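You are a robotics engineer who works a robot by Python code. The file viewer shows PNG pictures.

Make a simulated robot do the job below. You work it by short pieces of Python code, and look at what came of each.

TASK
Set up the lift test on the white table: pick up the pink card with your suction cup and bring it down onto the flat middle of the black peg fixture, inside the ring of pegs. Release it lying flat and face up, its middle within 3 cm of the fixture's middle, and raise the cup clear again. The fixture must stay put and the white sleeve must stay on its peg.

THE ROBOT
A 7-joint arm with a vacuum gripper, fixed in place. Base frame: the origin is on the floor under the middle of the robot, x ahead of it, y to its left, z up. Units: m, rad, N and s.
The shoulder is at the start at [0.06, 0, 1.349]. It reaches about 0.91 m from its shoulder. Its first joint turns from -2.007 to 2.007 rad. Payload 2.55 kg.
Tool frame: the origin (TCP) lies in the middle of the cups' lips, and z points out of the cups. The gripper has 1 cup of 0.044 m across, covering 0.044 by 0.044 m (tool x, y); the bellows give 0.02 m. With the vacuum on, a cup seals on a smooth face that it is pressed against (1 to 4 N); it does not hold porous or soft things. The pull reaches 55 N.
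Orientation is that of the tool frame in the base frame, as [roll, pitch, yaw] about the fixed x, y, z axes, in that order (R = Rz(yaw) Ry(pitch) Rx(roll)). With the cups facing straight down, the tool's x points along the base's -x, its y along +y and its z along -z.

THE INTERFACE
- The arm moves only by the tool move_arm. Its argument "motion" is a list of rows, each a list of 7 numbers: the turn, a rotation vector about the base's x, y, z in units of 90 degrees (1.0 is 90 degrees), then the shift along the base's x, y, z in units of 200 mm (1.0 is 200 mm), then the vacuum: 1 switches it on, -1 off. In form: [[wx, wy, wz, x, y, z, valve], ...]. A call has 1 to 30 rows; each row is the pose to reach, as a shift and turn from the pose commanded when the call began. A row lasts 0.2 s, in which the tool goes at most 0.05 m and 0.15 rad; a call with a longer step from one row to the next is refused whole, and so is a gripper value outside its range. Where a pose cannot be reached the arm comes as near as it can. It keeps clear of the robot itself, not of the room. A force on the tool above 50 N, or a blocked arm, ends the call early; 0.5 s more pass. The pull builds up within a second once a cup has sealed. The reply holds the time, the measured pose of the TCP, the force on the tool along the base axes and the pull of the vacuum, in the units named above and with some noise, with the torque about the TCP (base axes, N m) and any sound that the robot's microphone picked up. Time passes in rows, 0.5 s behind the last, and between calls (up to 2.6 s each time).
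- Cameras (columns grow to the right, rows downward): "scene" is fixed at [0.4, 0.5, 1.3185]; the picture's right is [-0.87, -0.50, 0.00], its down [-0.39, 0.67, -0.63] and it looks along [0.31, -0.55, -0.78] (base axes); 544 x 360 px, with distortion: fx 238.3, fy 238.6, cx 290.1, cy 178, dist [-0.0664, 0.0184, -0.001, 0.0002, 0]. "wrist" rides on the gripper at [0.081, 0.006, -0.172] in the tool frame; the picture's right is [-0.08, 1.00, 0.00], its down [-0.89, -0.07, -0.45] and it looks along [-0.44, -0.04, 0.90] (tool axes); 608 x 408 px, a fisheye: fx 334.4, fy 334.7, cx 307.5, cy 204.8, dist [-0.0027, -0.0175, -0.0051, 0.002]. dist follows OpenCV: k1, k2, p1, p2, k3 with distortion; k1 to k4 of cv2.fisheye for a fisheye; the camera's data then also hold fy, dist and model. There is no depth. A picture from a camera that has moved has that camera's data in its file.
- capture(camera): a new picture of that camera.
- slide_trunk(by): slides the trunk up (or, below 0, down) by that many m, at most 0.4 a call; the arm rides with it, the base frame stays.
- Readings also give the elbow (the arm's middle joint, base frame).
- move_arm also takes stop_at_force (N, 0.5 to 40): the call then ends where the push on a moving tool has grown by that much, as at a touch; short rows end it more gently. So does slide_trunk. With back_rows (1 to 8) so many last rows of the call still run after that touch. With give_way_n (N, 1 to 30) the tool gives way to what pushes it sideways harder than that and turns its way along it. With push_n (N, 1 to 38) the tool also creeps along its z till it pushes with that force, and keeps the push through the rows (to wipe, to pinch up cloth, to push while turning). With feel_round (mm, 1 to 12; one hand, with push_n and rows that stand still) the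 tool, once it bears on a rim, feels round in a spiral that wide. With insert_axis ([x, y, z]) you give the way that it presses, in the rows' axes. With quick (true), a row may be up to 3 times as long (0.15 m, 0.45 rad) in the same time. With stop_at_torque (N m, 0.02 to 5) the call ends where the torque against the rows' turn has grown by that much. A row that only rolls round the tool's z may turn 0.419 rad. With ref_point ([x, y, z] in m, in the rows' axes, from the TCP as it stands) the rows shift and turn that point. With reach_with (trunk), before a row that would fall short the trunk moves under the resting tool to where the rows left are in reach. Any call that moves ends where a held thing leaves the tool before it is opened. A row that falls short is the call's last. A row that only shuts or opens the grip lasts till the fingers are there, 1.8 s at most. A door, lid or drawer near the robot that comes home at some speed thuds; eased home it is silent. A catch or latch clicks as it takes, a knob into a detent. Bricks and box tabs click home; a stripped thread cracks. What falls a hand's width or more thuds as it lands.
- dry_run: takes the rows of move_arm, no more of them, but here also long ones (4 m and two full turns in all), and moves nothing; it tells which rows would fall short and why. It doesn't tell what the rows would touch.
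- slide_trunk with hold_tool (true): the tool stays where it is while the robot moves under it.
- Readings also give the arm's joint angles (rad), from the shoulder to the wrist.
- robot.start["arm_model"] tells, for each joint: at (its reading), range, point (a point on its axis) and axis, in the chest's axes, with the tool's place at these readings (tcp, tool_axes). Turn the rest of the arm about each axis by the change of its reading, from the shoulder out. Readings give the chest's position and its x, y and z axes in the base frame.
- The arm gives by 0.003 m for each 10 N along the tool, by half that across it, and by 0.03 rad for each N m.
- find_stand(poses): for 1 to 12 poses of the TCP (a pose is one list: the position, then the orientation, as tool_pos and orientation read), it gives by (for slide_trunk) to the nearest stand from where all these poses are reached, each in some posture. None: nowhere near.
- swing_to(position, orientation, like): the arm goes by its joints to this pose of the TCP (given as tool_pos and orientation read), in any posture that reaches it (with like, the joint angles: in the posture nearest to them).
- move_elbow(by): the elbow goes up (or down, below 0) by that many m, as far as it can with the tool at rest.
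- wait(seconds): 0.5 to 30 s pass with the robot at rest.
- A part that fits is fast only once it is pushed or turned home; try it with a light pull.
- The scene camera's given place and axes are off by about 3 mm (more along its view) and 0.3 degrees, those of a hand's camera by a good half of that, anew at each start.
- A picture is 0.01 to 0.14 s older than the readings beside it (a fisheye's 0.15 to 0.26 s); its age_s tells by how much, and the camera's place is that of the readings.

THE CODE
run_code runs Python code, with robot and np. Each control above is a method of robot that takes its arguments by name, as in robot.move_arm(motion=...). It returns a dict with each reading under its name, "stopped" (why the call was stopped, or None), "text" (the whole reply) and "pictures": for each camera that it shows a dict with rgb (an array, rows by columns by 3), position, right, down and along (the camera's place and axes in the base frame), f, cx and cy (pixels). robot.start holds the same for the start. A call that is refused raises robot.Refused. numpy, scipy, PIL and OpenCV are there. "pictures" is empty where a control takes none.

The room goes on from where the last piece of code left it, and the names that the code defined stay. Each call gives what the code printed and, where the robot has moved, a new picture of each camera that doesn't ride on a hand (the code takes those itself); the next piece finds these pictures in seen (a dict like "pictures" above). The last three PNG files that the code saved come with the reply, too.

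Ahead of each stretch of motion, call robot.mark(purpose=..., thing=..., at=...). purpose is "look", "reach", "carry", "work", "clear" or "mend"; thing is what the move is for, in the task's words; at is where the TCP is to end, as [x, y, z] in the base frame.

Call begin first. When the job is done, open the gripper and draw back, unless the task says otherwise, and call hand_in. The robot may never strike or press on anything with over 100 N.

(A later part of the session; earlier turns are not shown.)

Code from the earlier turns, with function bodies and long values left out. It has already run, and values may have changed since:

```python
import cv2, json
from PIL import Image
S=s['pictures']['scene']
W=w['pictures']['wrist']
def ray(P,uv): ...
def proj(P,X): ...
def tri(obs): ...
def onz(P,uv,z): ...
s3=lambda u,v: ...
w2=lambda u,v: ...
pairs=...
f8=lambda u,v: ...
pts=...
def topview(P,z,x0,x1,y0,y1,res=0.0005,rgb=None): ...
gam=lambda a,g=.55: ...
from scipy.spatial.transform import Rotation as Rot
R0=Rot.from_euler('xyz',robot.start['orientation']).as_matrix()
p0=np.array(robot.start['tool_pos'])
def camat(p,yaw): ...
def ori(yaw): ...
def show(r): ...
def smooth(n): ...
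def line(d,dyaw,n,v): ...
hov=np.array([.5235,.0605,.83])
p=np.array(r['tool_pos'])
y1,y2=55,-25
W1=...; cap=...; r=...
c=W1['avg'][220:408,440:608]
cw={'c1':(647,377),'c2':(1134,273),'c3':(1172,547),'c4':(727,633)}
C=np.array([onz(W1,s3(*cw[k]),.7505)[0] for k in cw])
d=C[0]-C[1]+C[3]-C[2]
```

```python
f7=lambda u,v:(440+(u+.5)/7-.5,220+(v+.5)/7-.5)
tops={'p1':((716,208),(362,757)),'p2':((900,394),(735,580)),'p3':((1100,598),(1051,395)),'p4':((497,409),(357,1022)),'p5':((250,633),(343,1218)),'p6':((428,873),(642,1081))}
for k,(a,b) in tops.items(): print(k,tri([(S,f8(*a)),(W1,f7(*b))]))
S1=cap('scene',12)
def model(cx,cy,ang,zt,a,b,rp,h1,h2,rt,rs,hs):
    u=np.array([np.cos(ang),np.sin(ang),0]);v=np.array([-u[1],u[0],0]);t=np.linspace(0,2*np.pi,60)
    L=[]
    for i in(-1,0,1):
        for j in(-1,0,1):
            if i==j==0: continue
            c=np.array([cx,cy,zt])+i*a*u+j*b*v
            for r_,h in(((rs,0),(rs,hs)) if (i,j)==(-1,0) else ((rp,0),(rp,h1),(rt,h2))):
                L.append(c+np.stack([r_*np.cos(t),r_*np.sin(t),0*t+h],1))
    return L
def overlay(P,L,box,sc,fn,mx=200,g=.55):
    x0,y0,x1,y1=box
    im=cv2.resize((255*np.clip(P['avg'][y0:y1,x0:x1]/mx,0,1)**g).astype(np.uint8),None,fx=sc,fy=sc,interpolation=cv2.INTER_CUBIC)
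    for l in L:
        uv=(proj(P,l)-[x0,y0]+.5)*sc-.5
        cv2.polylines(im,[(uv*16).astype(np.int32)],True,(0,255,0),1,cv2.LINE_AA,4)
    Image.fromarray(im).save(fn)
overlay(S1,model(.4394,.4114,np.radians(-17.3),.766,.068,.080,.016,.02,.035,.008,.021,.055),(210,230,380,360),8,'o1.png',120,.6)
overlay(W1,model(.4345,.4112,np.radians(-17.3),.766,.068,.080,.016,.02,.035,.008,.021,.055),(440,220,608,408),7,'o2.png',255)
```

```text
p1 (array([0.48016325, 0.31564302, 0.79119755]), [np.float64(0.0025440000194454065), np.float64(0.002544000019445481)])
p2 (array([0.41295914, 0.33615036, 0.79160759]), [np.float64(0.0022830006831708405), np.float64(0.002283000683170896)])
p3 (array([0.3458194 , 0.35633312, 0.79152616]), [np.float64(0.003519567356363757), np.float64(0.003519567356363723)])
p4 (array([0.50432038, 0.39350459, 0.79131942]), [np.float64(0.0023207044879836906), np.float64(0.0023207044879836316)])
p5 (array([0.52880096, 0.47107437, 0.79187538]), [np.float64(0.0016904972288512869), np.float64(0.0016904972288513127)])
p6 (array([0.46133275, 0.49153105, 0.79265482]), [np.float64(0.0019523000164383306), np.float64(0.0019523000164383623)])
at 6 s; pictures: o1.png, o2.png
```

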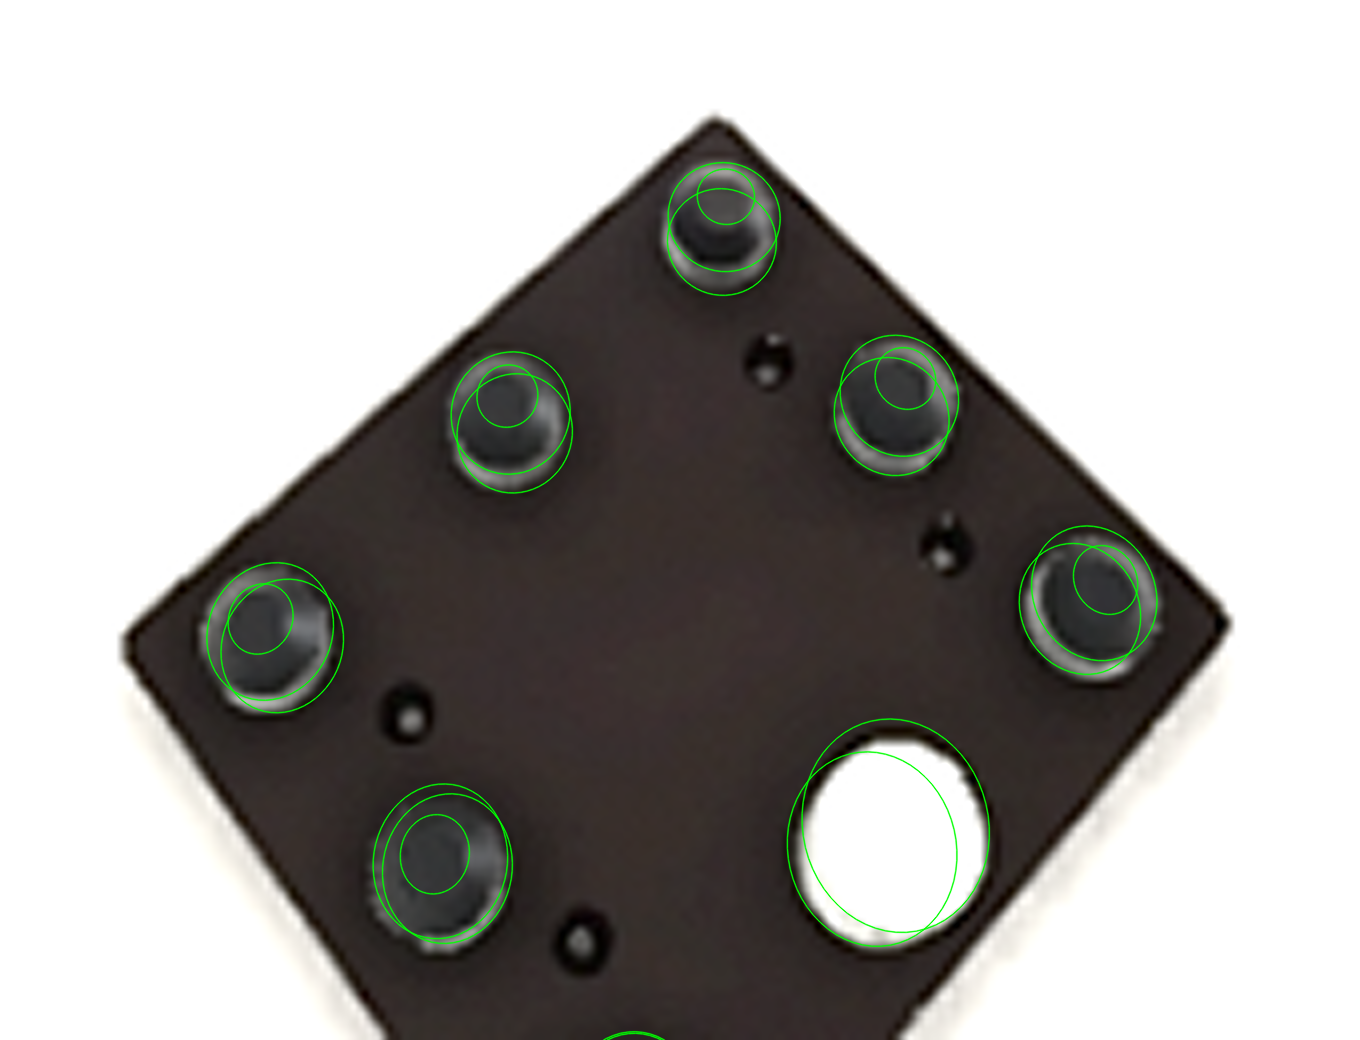

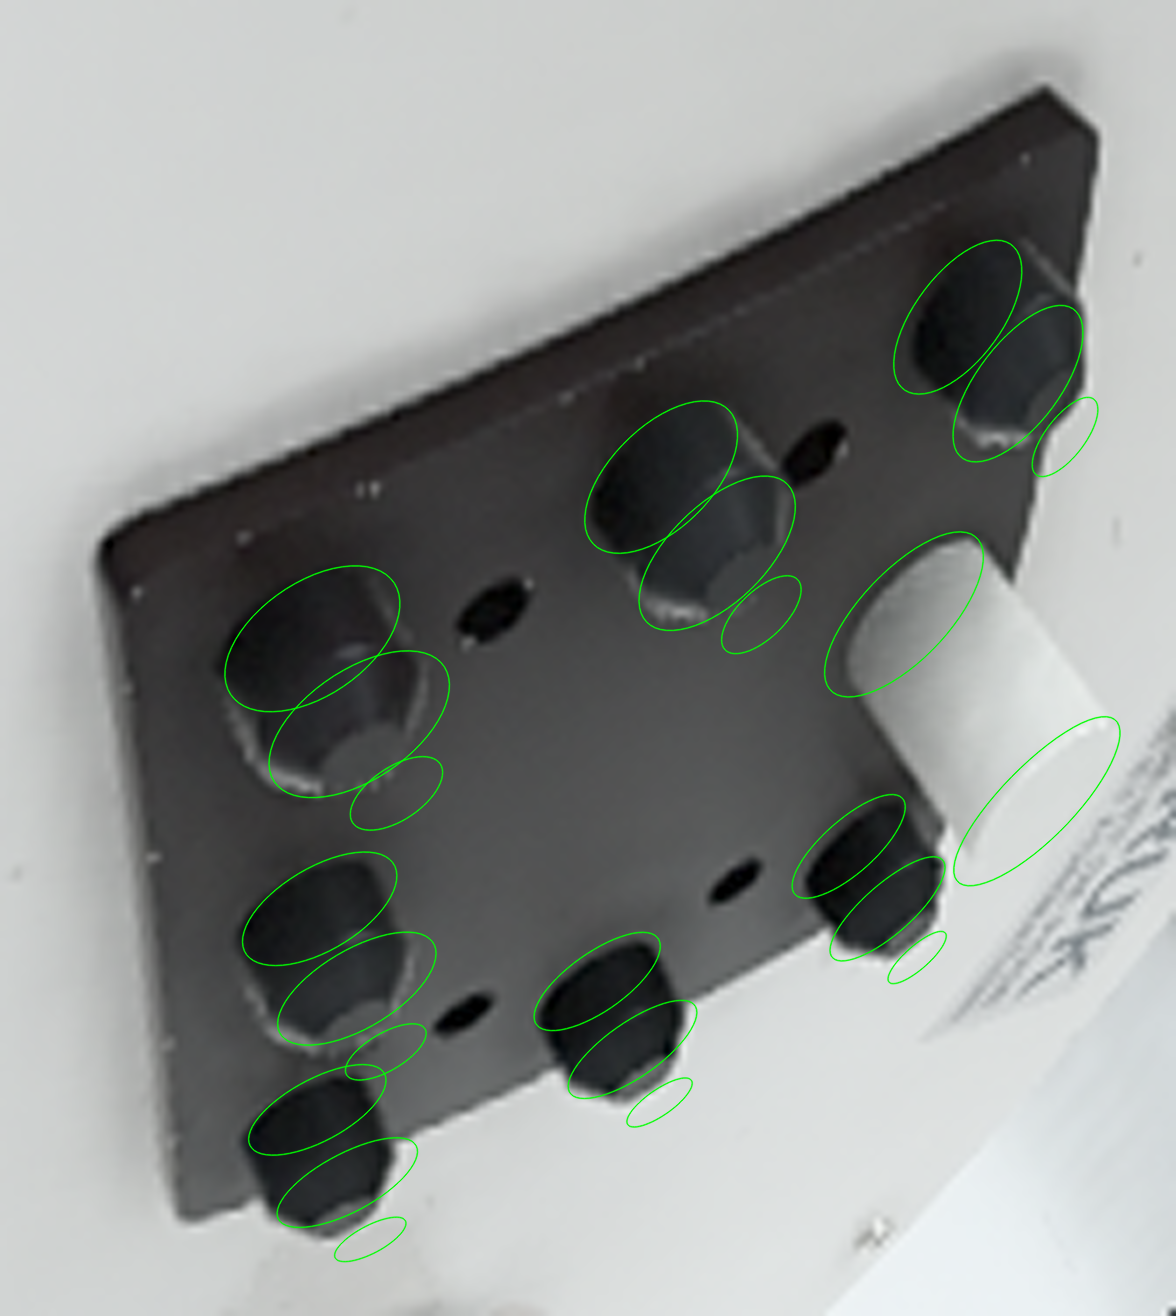

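```python
from scipy.optimize import least_squares
from scipy.ndimage import map_coordinates
r1=r
def tcp_of(r): return np.array(r['tool_pos']),Rot.from_euler('xyz',r['orientation']).as_matrix()
pT,RT=tcp_of(r1)
t=np.linspace(0,2*np.pi,80)
cup=pT+.022*(np.cos(t)[:,None]*RT[:,0]+np.sin(t)[:,None]*RT[:,1])
overlay(W1,[cup],(250,140,370,260),8,'o1.png',255,1)
overlay(S1,[cup,np.array([pT,pT+[0,0,.2]])],(300,90,380,190),10,'o2.png',255,1)
def adj(P,e):
    Q=dict(P);A=np.stack([P['right'],P['down'],P['along']],1)
    Q['position']=P['position']+A@e[:3];B=A@Rot.from_rotvec(e[3:6]).as_matrix()
    Q['right'],Q['down'],Q['along']=B.T;return Q
obs=[]
for k,(a,b) in pairs.items():
    if k!='fix': obs+=[('S',k,s3(*a)),('W',k,w2(*b))]
for k in cw: obs.append(('W1',k,s3(*cw[k])))
for k,uv in {'k1':(494,610),'k2':(814,455),'k3':(464,1014),'k4':(735,881)}.items(): obs+=[('S',k,f8(*pts[k])),('W1',k,f7(*uv))]
for k,uv in {'h1':(444,944),'h2':(511,1090),'h3':(670,961)}.items(): obs.append(('W1',k,s3(*uv)))
for k,(a,b) in tops.items(): obs+=[('S',k,f8(*a)),('W1',k,f7(*b))]
cams={'S':S,'W':W,'W1':W1};names=sorted({o[1] for o in obs})
X0=np.array([tri([(cams[c],uv) for c,k,uv in obs if k==n])[0] for n in names])
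def res(x):
    cs={'S':adj(S,x[:6]),'W':adj(adj(W,x[6:12]),x[12:18]),'W1':adj(adj(W1,x[6:12]),x[18:24])};X=x[25:].reshape(-1,3)
    R=[(proj(cs[c],X[names.index(k)])[0]-uv)/.4 for c,k,uv in obs]
    R+=[x[:3]/.003,x[3:6]/.005,x[6:9]/.0017,x[9:12]/.003,x[12:15]/.0005,x[15:18]/.001,x[18:21]/.0005,x[21:24]/.001]
    R+=[[(X[i,2]-x[24])/.0004 for i,n in enumerate(names) if n[0] in'ch']]
    return np.concatenate(R)
sol=least_squares(res,np.r_[np.zeros(24),.75,X0.ravel()],x_scale=.001);x=sol.x
print(sol.cost,x[:25].round(4))
for n,X in zip(names,x[25:].reshape(-1,3)):print(n,X.round(4))
```

```text
9.68838180615874 [ 2.30e-03 -2.40e-03  1.60e-03  1.00e-04  4.30e-03 -0.00e+00 -8.00e-04
  1.10e-03  6.00e-04 -2.40e-03 -1.20e-03 -1.60e-03 -1.00e-04 -0.00e+00
 -2.00e-04  1.00e-04  2.00e-04 -0.00e+00  0.00e+00  1.00e-04  2.00e-04
 -3.00e-04 -3.00e-04 -2.00e-04  7.54e-01]
c1 [ 0.5617 -0.0052  0.7541]
c2 [0.4498 0.0528 0.754 ]
c3 [0.4842 0.1197 0.754 ]
c4 [0.5963 0.0619 0.7541]
h1 [0.782  0.0849 0.7539]
h2 [0.8394 0.1583 0.7539]
h3 [0.709  0.1423 0.7539]
h4 [0.7661 0.2157 0.7539]
k1 [0.4491 0.3343 0.7685]
k2 [0.3851 0.3549 0.769 ]
k3 [0.4883 0.4595 0.7687]
k4 [0.4243 0.4797 0.7688]
p1 [0.4796 0.3117 0.7938]
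p2 [0.4132 0.3326 0.7939]
p3 [0.346  0.3529 0.7934]
p4 [0.5037 0.3891 0.7937]
p5 [0.5282 0.4663 0.7942]
p6 [0.4612 0.487  0.7946]
at 6 s; pictures: o1.png, o2.png
```

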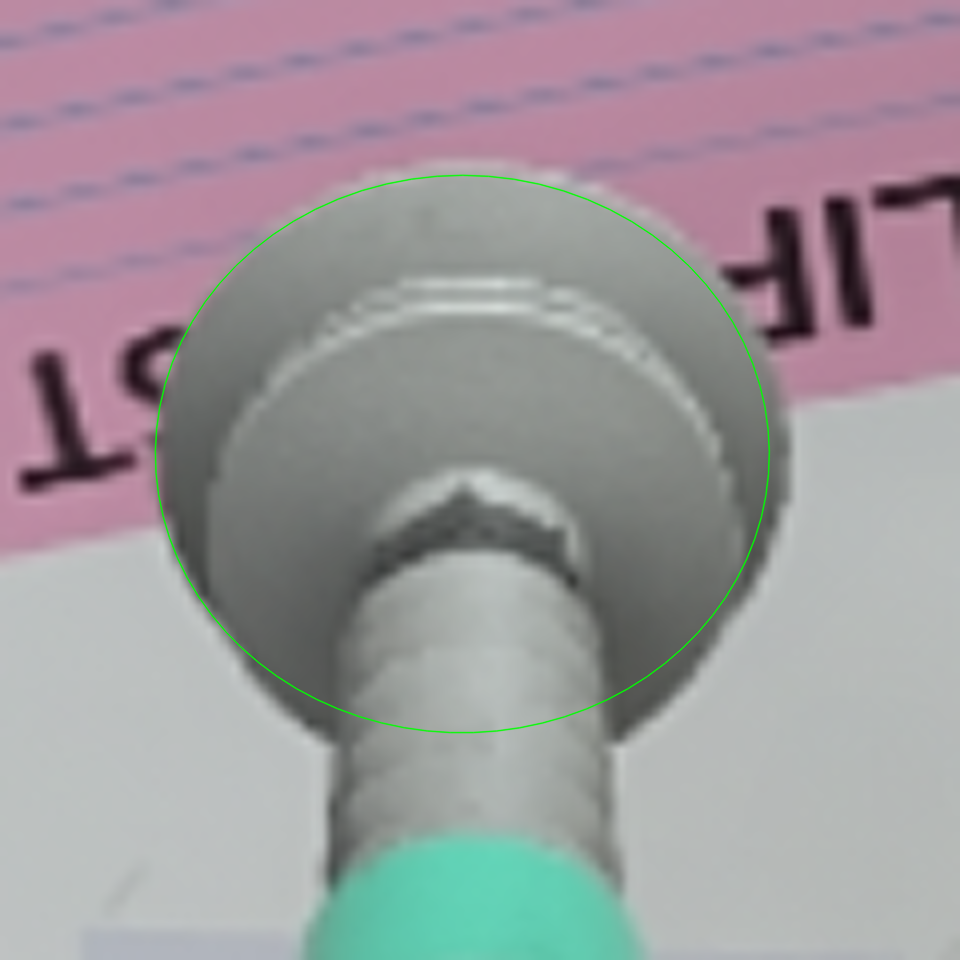

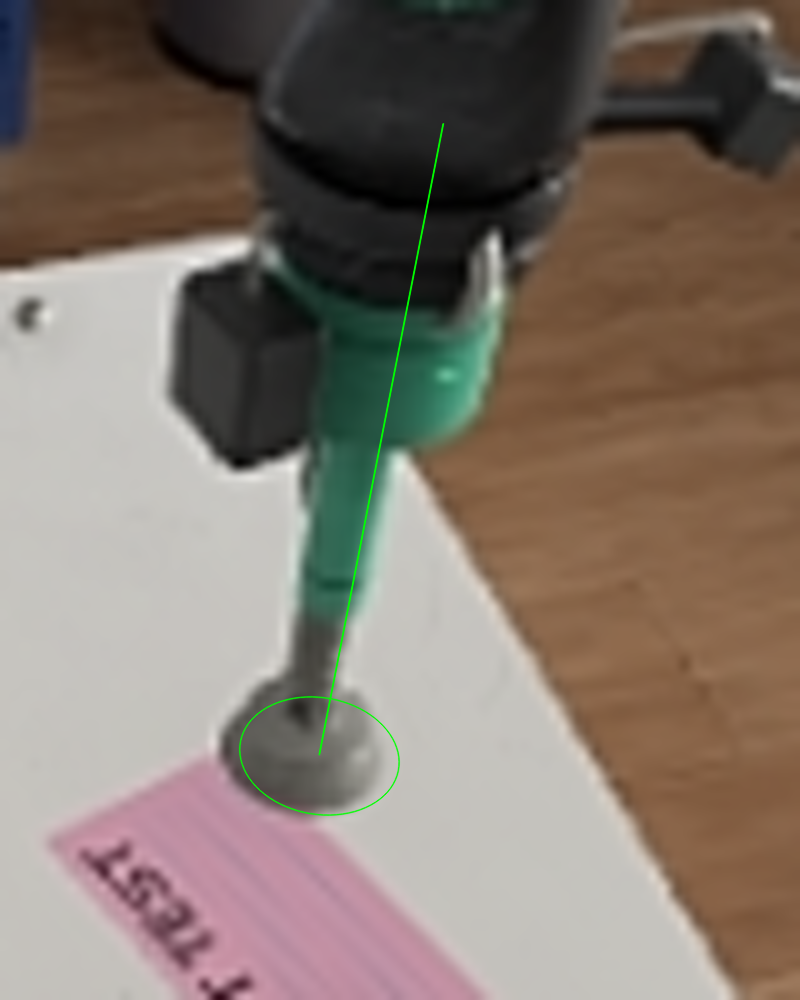

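```python
eS=x[:6].copy();eW=x[6:12].copy()
robot.mark(purpose='reach',thing='pink card',at=[.523,.0575,.751])
p=np.array(r['tool_pos'])
r=robot.move_arm(motion=line(np.array([.523,.0575,.767])-p,0,5,-1));show(r)
if r['stopped'] is None:
    r=robot.move_arm(motion=[[0,0,0,0,0,-.003*i/.2,1] for i in range(1,11)],stop_at_force=3);show(r)
W2=cap('wrist',3)
Image.fromarray(W2['avg'].astype(np.uint8)).resize((1216,816),Image.BICUBIC).save('w2.png')
print(robot.capture(camera='wrist')['text'])
```

```text
{'stopped': None, 'clock': 7.4, 'tool_pos': [0.525, 0.0581, 0.7671], 'orientation': [3.14, -0.004, -2.181], 'contact_force': [0.0, 0.5, -0.3], 'moment': [0.03, -0.02, -0.04], 'pull': 0.0, 'joint angles': [-0.124, 0.813, 0.546, 1.244, -0.002, 0.539, -0.836], 'elbow': [0.3334, 0.0322, 1.2943]}
{'stopped': "stopped in row 8: the force on the tool changed by as much as was asked; the commanded pose now lies on the row's line, as far along as the tool got", 'clock': 9.4, 'tool_pos': [0.5238, 0.0579, 0.7496], 'orientation': [-3.14, 0.001, -2.182], 'contact_force': [0.5, -0.3, -0.9], 'moment': [0.0, 0.0, 0.01], 'pull': 7.9, 'joint angles': [-0.122, 0.859, 0.553, 1.218, 0.002, 0.51, -0.841], 'elbow': [0.3368, 0.037, 1.2842]}
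taken
at 9 s; pictures: scene, w2.png
```

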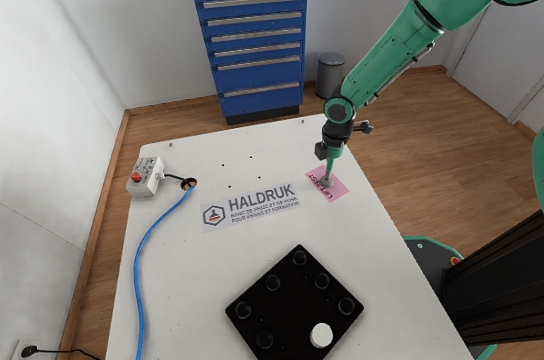

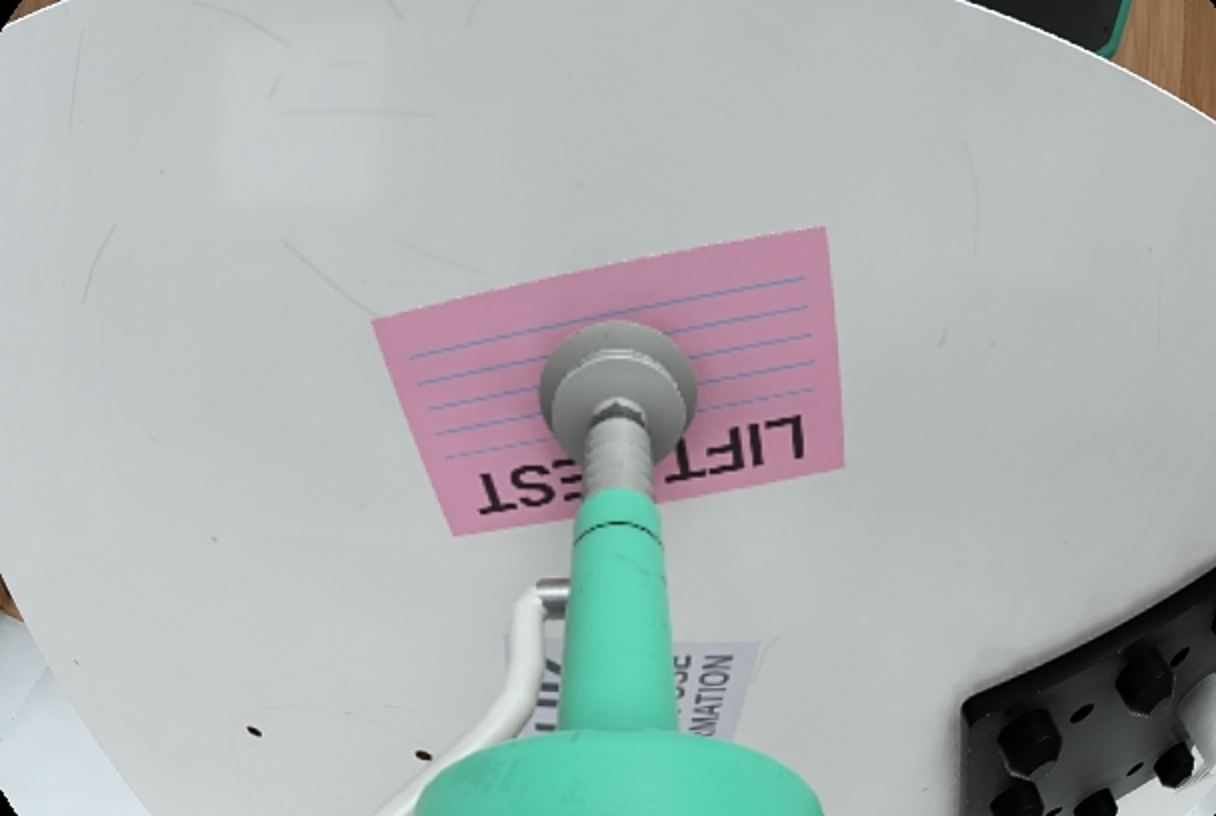

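```python
r2=r
p=np.array(r['tool_pos']);goal=np.array([.437,.4085,.835])
robot.mark(purpose='carry',thing='pink card',at=[.437,.4085,.766])
B=np.array([p,p+[0,0,.15],goal+[0,0,.07],goal]);B[2,:2]+= (p-goal)[:2]*.15
tt=np.linspace(0,1,400)[:,None]
cur=(1-tt)**3*B[0]+3*(1-tt)**2*tt*B[1]+3*(1-tt)*tt**2*B[2]+tt**3*B[3]
sl=np.r_[0,np.cumsum(np.linalg.norm(np.diff(cur,axis=0),axis=1))];sl/=sl[-1]
ss=smooth(20)
Pp=np.stack([np.interp(ss,sl,cur[:,i]) for i in range(3)],1)
yy=-80*np.clip((ss-.06)/.94,0,1)
print(np.c_[Pp,yy].round(3))
rows=[[0,0,float(y/90),*map(float,(q-p)/.2),1] for q,y in zip(Pp,yy)]
r=robot.move_arm(motion=rows);show(r)
W3=cap('wrist',8);S3=cap('scene',8);r3=r
Image.fromarray(gam(W3['avg'],.6)).resize((1824,1224),Image.BICUBIC).save('w3.png')
```

```text
[[ 5.2400e-01  5.8000e-02  7.5200e-01 -0.0000e+00]
 [ 5.2400e-01  5.8000e-02  7.6000e-01 -0.0000e+00]
 [ 5.2300e-01  6.1000e-02  7.7300e-01 -0.0000e+00]
 [ 5.2200e-01  6.6000e-02  7.9000e-01 -3.0210e+00]
 [ 5.1900e-01  7.7000e-02  8.0900e-01 -7.3570e+00]
 [ 5.1500e-01  9.4000e-02  8.2700e-01 -1.2435e+01]
 [ 5.0900e-01  1.1800e-01  8.4400e-01 -1.8128e+01]
 [ 5.0200e-01  1.4500e-01  8.5700e-01 -2.4297e+01]
 [ 4.9500e-01  1.7600e-01  8.6700e-01 -3.0790e+01]
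 [ 4.8700e-01  2.0800e-01  8.7400e-01 -3.7447e+01]
 [ 4.7900e-01  2.4100e-01  8.7800e-01 -4.4104e+01]
 [ 4.7100e-01  2.7300e-01  8.7800e-01 -5.0596e+01]
 [ 4.6300e-01  3.0300e-01  8.7600e-01 -5.6766e+01]
 [ 4.5600e-01  3.3100e-01  8.7200e-01 -6.2459e+01]
 [ 4.5000e-01  3.5600e-01  8.6600e-01 -6.7536e+01]
 [ 4.4500e-01  3.7600e-01  8.5900e-01 -7.1873e+01]
 [ 4.4100e-01  3.9100e-01  8.5000e-01 -7.5362e+01]
 [ 4.3900e-01  4.0100e-01  8.4300e-01 -7.7917e+01]
 [ 4.3700e-01  4.0700e-01  8.3700e-01 -7.9476e+01]
 [ 4.3700e-01  4.0800e-01  8.3500e-01 -8.0000e+01]]
{'stopped': None, 'clock': 13.9, 'tool_pos': [0.4358, 0.4074, 0.8358], 'orientation': [-3.14, -0.003, 2.709], 'contact_force': [0.4, -1.4, -0.1], 'moment': [-0.03, 0.0, -0.01], 'pull': 7.6, 'joint angles': [-0.824, 0.958, 0.342, 0.974, 0.003, 0.866, 1.253], 'elbow': [0.2556, 0.2116, 1.2872]}
at 14 s; pictures: scene, w3.png
```

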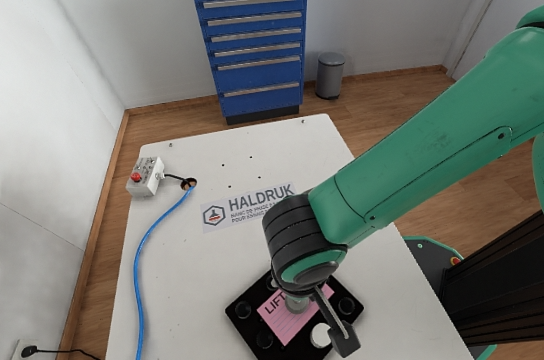

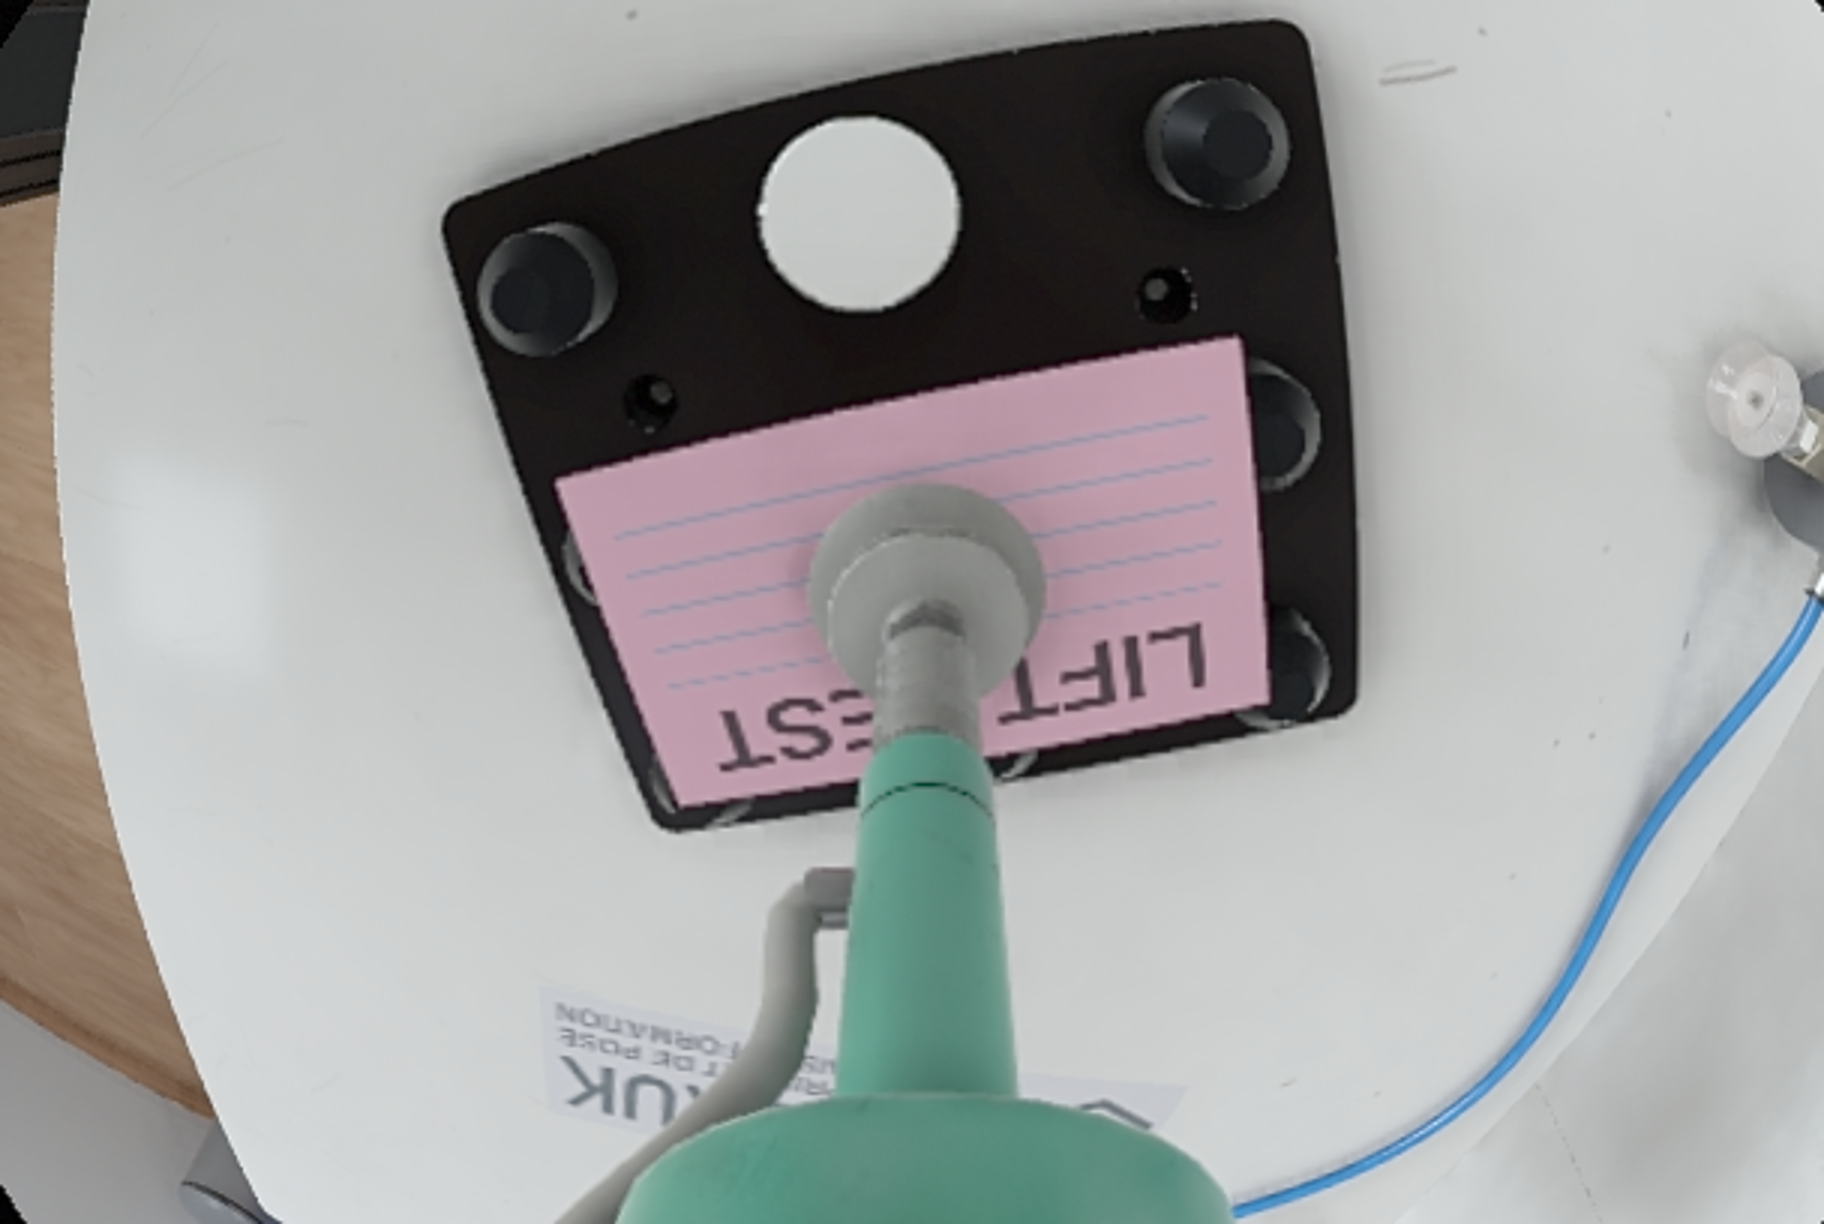

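```python
def edges(P,z,c,ang,hu,hv,chan,segs=None,w=.004):
    # returns per side: offset at middle and slope, in the frame (c,ang)
    u=np.array([np.cos(ang),np.sin(ang),0]);v=np.array([-u[1],u[0],0]);c=np.array([c[0],c[1],z]);out={}
    for nm,n,tv,h,l in(('+u',u,v,hu,hv),('-u',-u,v,hu,hv),('+v',v,u,hv,hu),('-v',-v,u,hv,hu)):
        ts=np.linspace(-.85*l,.85*l,60);ds=np.linspace(-w,w,81);E=[]
        for t_ in ts:
            uv=proj(P,c+t_*tv+(h+ds)[:,None]*n);pr=map_coordinates(chan,[uv[:,1],uv[:,0]],order=1)
            a,b=pr[:12].mean(),pr[-12:].mean()
            if abs(a-b)<15: continue
            q=(pr-a)/(b-a);i=np.argmax(q>.5)
            if i==0: continue
            E.append((t_,h+np.interp(.5,q[i-1:i+1],ds[i-1:i+1])))
        E=np.array(E)
        if len(E)<8: continue
        m=np.abs(E[:,1]-np.median(E[:,1]))<.0015
        for it in range(3):
            k=np.polyfit(E[m,0],E[m,1],1);rs=E[:,1]-np.polyval(k,E[:,0]);m=np.abs(rs)<max(2.5*rs[m].std(),.0001)
        out[nm]=(round(k[1]*1000,2),round(np.degrees(k[0]),2),int(m.sum()),round(rs[m].std()*1000,2))
    return {k:tuple(map(float,v)) for k,v in out.items()}
ang=np.radians(-17.3)
A3=adj(W3,eW);lum=W3['avg'].mean(2)
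print('cam',A3['position'])
for z in(.8358,.8368): print('card',z,edges(A3,z,(.4358,.4074),ang,.038,.0635,lum,w=.003))
for z in(.764,.766,.768): print('plate',z,edges(A3,z,(.4358,.4085),ang,.098,.110,lum,w=.005))
AS=adj(S1,eS)
for z in(.764,.766,.768): print('plateS',z,edges(AS,z,(.4358,.4085),ang,.098,.110,S1['avg'].mean(2),w=.007))
A2=adj(W2,eW);A1=adj(W1,eW)
for z in(.7496,.7516,.7536):
    print(z,'W2',edges(A2,z,(.523,.0575),np.radians(62.65),.038,.0635,W2['avg'][...,1]))
    print(z,'W1',edges(A1,z,(.523,.0575),np.radians(62.65),.038,.0635,W1['avg'][...,1]))
```

```text
cam [0.36677472 0.44505594 1.00861381]
card 0.8358 {'+u': (35.65, 0.0, 18.0, 0.06), '-u': (35.67, 0.03, 60.0, 0.07), '+v': (64.15, 0.15, 60.0, 0.08), '-v': (65.03, -0.09, 60.0, 0.08)}
card 0.8368 {'-u': (35.79, 0.06, 60.0, 0.07), '+v': (63.86, 0.15, 60.0, 0.08), '-v': (64.57, -0.07, 59.0, 0.08)}
plate 0.764 {'+u': (101.87, 0.07, 27.0, 0.14), '-u': (97.74, 0.01, 59.0, 0.06), '+v': (113.06, -0.09, 59.0, 0.07), '-v': (110.36, 0.06, 60.0, 0.12)}
plate 0.766 {'+u': (101.06, 0.13, 42.0, 0.2), '-u': (97.58, 0.0, 59.0, 0.05), '+v': (112.31, -0.08, 58.0, 0.08), '-v': (109.33, 0.06, 58.0, 0.1)}
plate 0.768 {'+u': (99.75, 0.18, 41.0, 0.16), '-u': (97.42, 0.01, 56.0, 0.05), '+v': (111.51, -0.08, 59.0, 0.08), '-v': (108.31, 0.04, 59.0, 0.1)}
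plateS 0.764 {'+u': (101.52, 0.1, 60.0, 0.15), '-u': (98.55, -0.03, 33.0, 0.11), '+v': (112.17, -0.2, 34.0, 0.13), '-v': (110.77, 0.02, 58.0, 0.07)}
plateS 0.766 {'+u': (100.98, 0.09, 60.0, 0.15), '-u': (98.42, -0.03, 33.0, 0.1), '+v': (112.04, -0.21, 34.0, 0.13), '-v': (110.09, 0.01, 59.0, 0.08)}
plateS 0.768 {'+u': (100.41, 0.07, 60.0, 0.15), '-u': (98.26, -0.04, 34.0, 0.1), '+v': (111.91, -0.21, 34.0, 0.12), '-v': (109.43, -0.01, 59.0, 0.08)}
0.7496 W2 {'+u': (35.49, -0.03, 40.0, 0.26), '-u': (34.91, 0.0, 57.0, 0.06), '+v': (62.63, 0.1, 60.0, 0.08), '-v': (66.22, -0.07, 57.0, 0.05)}
0.7496 W1 {'+u': (39.75, 0.01, 27.0, 0.15), '-u': (37.38, 0.02, 59.0, 0.1), '+v': (63.97, 0.0, 60.0, 0.1), '-v': (64.97, 0.01, 60.0, 0.09)}
0.7516 W2 {'+u': (40.75, -0.1, 31.0, 0.19), '-u': (35.2, 0.04, 60.0, 0.08), '+v': (62.07, 0.1, 60.0, 0.08), '-v': (65.41, -0.03, 59.0, 0.07)}
0.7516 W1 {'+u': (38.84, -0.01, 28.0, 0.18), '-u': (37.69, 0.01, 59.0, 0.1), '+v': (63.61, 0.01, 60.0, 0.1), '-v': (64.31, 0.06, 57.0, 0.08)}
0.7536 W2 {'+u': (39.8, -0.09, 46.0, 0.1), '-u': (35.59, 0.04, 60.0, 0.09), '+v': (61.52, 0.09, 60.0, 0.08), '-v': (64.47, -0.02, 59.0, 0.06)}
0.7536 W1 {'+u': (37.86, 0.04, 30.0, 0.13), '-u': (38.0, 0.02, 60.0, 0.1), '+v': (63.25, 0.03, 60.0, 0.1), '-v': (63.65, 0.07, 57.0, 0.08)}
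at 14 s; pictures: none, as the robot has not moved
```

```python
def rect(P,z,c,ang,hu=.11,hv=.12,res=.0002,mx=160,g=.55):
    u=np.array([np.cos(ang),np.sin(ang),0]);v=np.array([-u[1],u[0],0])
    U,V=np.meshgrid(np.arange(-hu,hu,res),np.arange(-hv,hv,res),indexing='ij')
    X=np.array([c[0],c[1],z])+U[...,None]*u+V[...,None]*v
    uv=proj(P,X.reshape(-1,3)).reshape(U.shape+(2,)).astype(np.float32)
    im=cv2.remap(P['avg'].astype(np.float32),uv[...,0],uv[...,1],cv2.INTER_CUBIC)
    return (255*np.clip(im/mx,0,1)**g).astype(np.uint8)
u=np.array([np.cos(ang),np.sin(ang)]);v=np.array([-u[1],u[0]])
fc=np.array([.4358,.4085])+.0018*u+.0014*v;print(fc)
im=rect(A3,.781,fc,ang,mx=110)
for i in(-1,0,1):
    for j in(-1,0,1):
        if i or j: cv2.circle(im,(int(round((.12+j*.082)/.0002)),int(round((.11+i*.070)/.0002))),80,(0,255,0),1,cv2.LINE_AA)
Image.fromarray(im).save('r3.png')
overlay(A3,model(*fc,ang,.765,.070,.082,.016,.016,.025,.008,.019,.05),(140,0,460,180),5,'o1.png',110,.55)
```

```text
[0.43793489 0.40930139]
at 14 s; pictures: r3.png, o1.png
```

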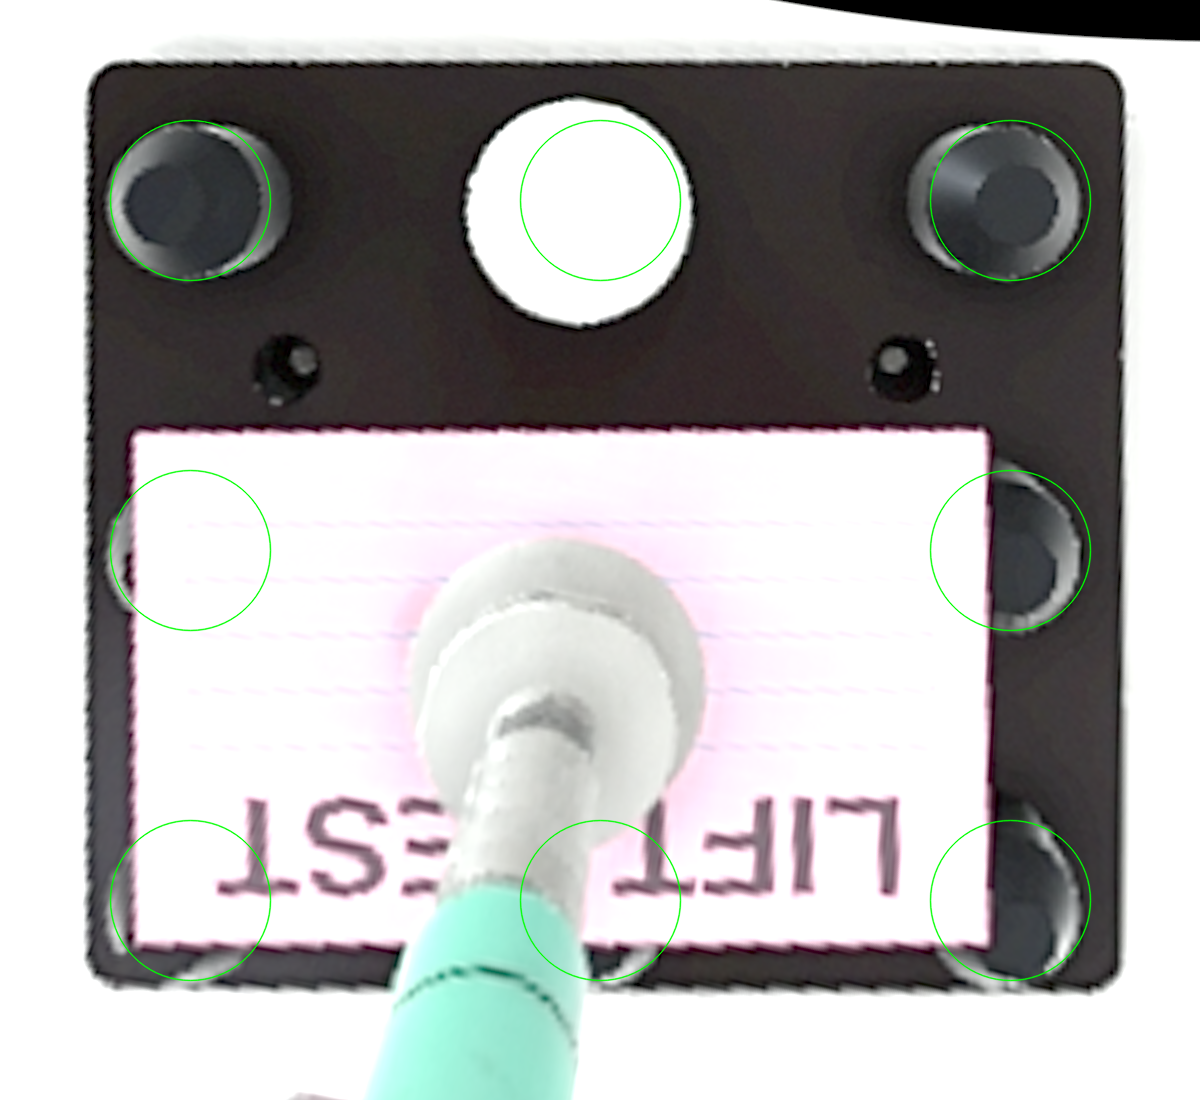

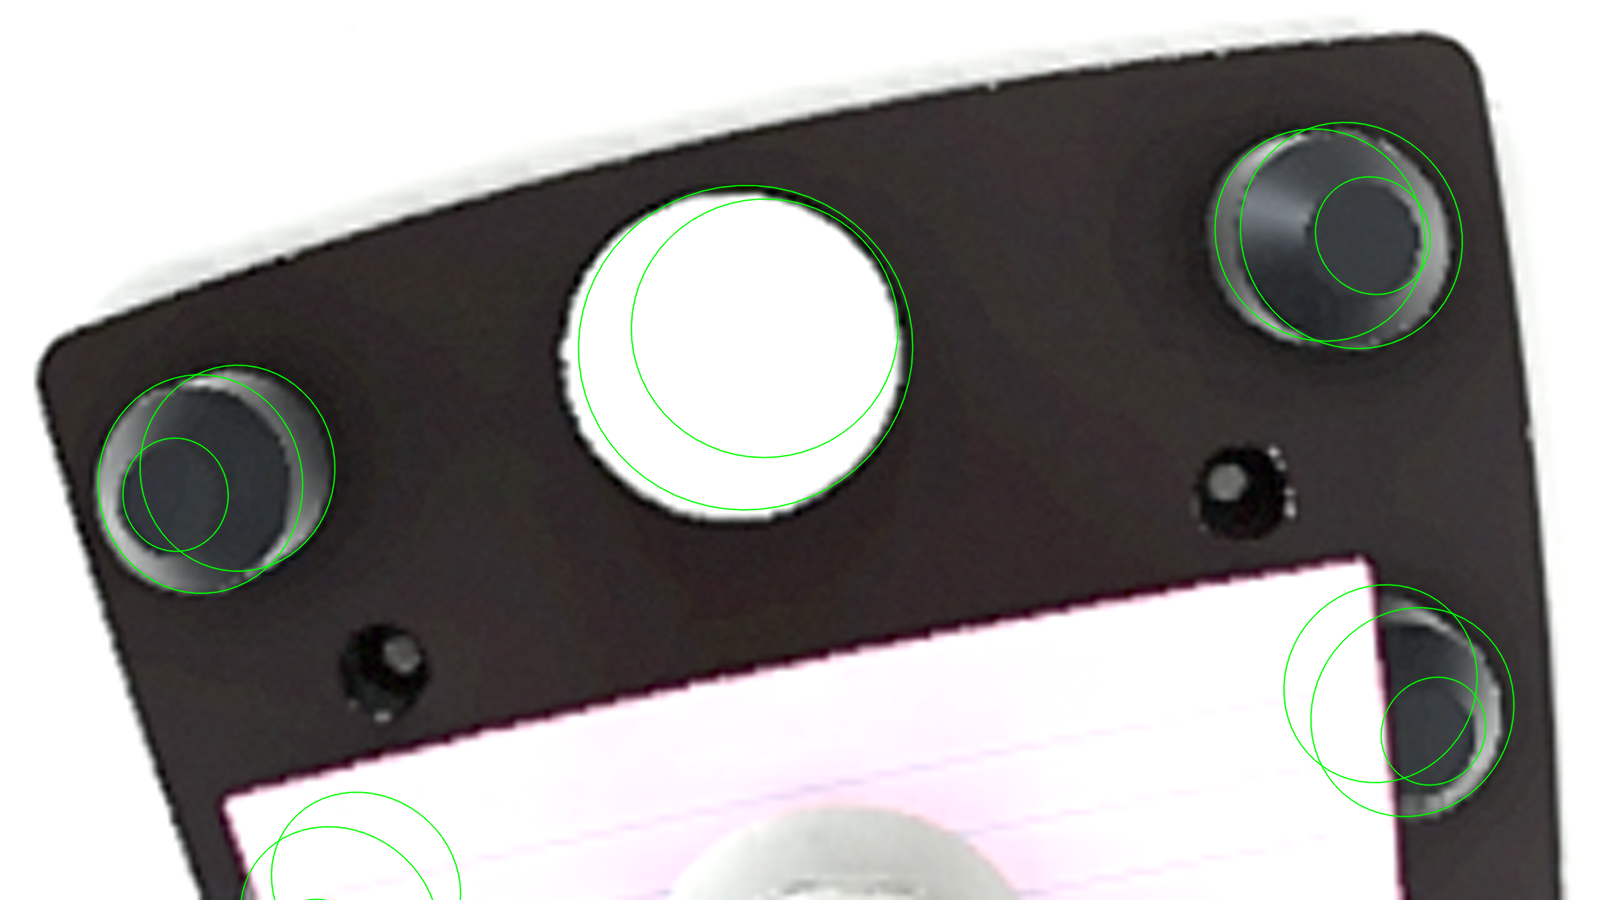

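```python
robot.mark(purpose='carry',thing='pink card',at=[.4366,.4089,.765])
d=.0003*u+.00165*v
r=robot.move_arm(motion=line([d[0],d[1],.7885-.8358],0,6,1));show(r);r4=r
W4=cap('wrist',8);A4=adj(W4,eW)
pt=np.array(r['tool_pos']);pc=fc-.0012*v
print(A4['position'],edges(A4,pt[2],pc,ang,.038,.0645,W4['avg'].mean(2),w=.004))
im=rect(A4,.781,pc,ang,mx=200)
for i in(-1,0,1):
    for j in(-1,0,1):
        if i or j: cv2.circle(im,(int(round((.12+j*.0816)/.0002)),int(round((.11+i*.070)/.0002))),79,(0,255,0),1,cv2.LINE_AA)
Image.fromarray(im).save('r4.png')
```

```text
{'stopped': None, 'clock': 15.4, 'tool_pos': [0.4379, 0.4099, 0.7891], 'orientation': [-3.142, -0.002, 2.71], 'contact_force': [-0.3, 1.1, -0.6], 'moment': [0.01, 0.0, 0.0], 'pull': 8.2, 'joint angles': [-0.824, 1.082, 0.339, 0.899, 0.003, 0.82, 1.253], 'elbow': [0.2645, 0.2183, 1.2538]}
[0.36667291 0.44725481 0.96141429] {'+u': (39.52, 0.07, 45.0, 0.11), '-u': (37.76, 0.05, 59.0, 0.06), '+v': (64.57, 0.05, 60.0, 0.08), '-v': (64.27, -0.11, 60.0, 0.08)}
at 15 s; pictures: scene, r4.png
```

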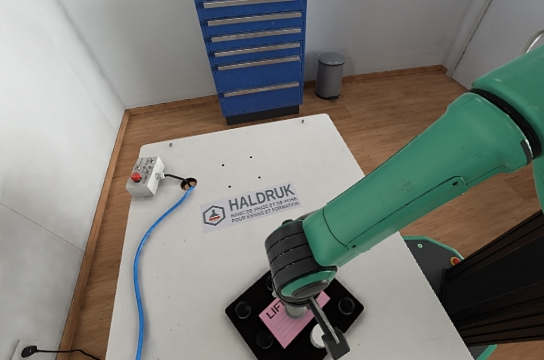

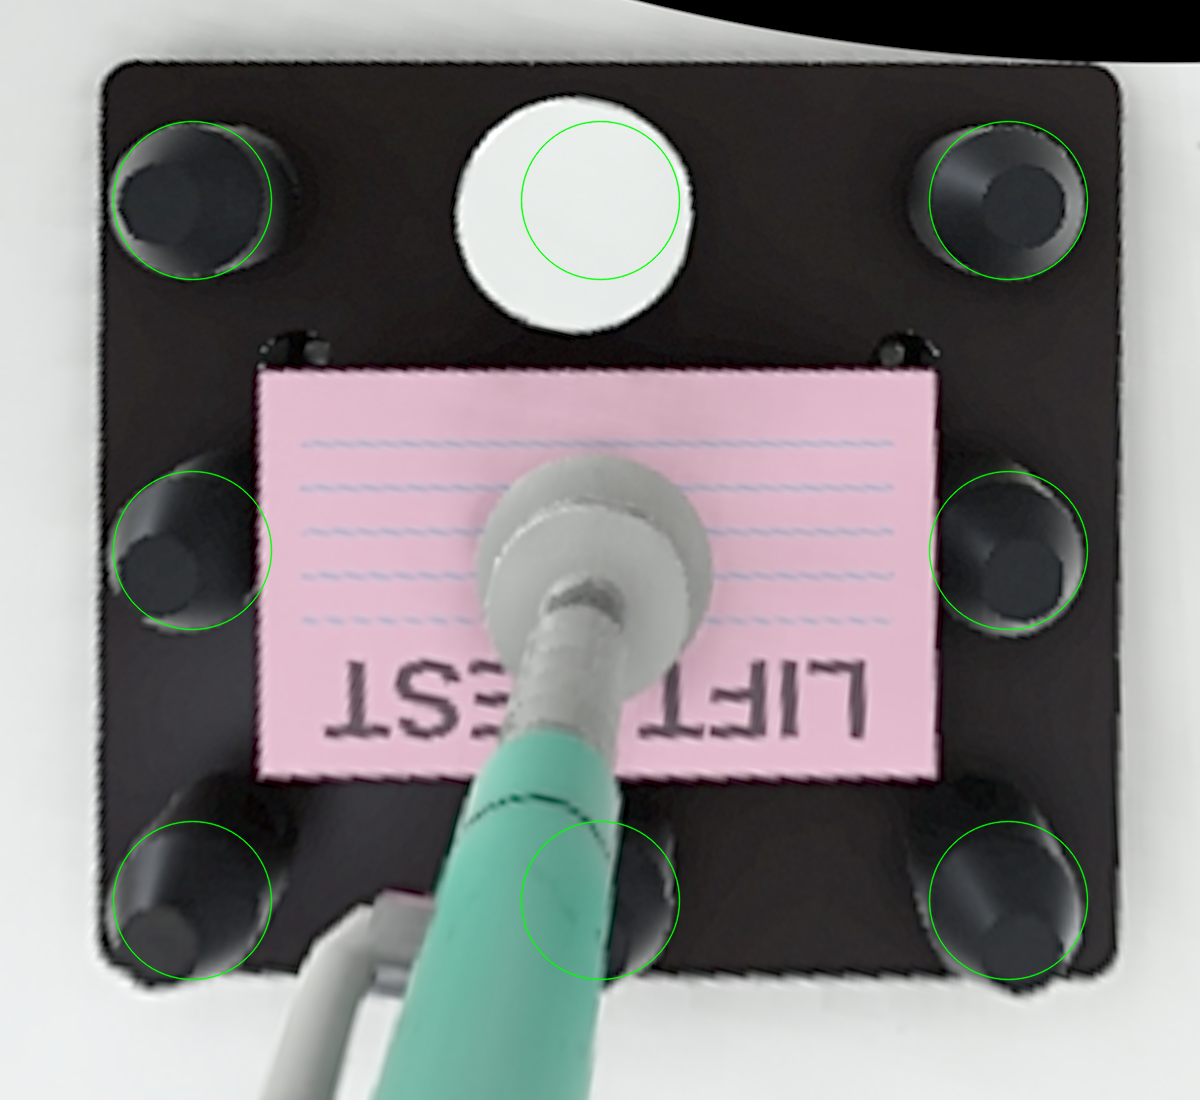

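```python
W5=cap('wrist',12);A5=adj(W5,eW)
def tcp_from(P):
    B=np.stack([P['right'],P['down'],P['along']],1);B0=np.stack([W['right'],W['down'],W['along']],1)
    Rr=B@np.linalg.inv(B0);return P['position']+Rr@(p0-W['position']),Rot.from_matrix(Rr@R0).as_euler('xyz')
for P in(W1,W2,W3,W4,W5):print(*[a.round(4) for a in tcp_from(P)])
print(edges(A5,.7915,pc,ang,.038,.0635,W5['avg'].mean(2),w=.004))
im=rect(A5,.793,pc,ang,hu=.095,hv=.105,res=.00015,mx=120)
for i in(-1,0,1):
    for j in(-1,1):
        cv2.circle(im,(int(round((.105+j*.0808)/.00015)),int(round((.095+i*.070)/.00015))),54,(0,255,0),1,cv2.LINE_AA)
Image.fromarray(im).save('r5.png')
```

```text
[0.5212 0.0595 0.83  ] [ 3.1395 -0.0041 -2.1808]
[0.525  0.0584 0.7501] [-3.1386e+00  2.0000e-03 -2.1805e+00]
[0.4369 0.407  0.8361] [ 3.1411e+00 -5.0000e-04  2.7085e+00]
[0.4366 0.409  0.7889] [-3.1412e+00 -8.0000e-04  2.7071e+00]
[0.4366 0.409  0.7889] [-3.1412e+00 -8.0000e-04  2.7071e+00]
{'+u': (37.86, 0.07, 46.0, 0.12), '-u': (38.34, 0.05, 60.0, 0.06), '+v': (63.89, 0.04, 60.0, 0.08), '-v': (63.15, -0.11, 60.0, 0.07)}
at 15 s; pictures: r5.png
```

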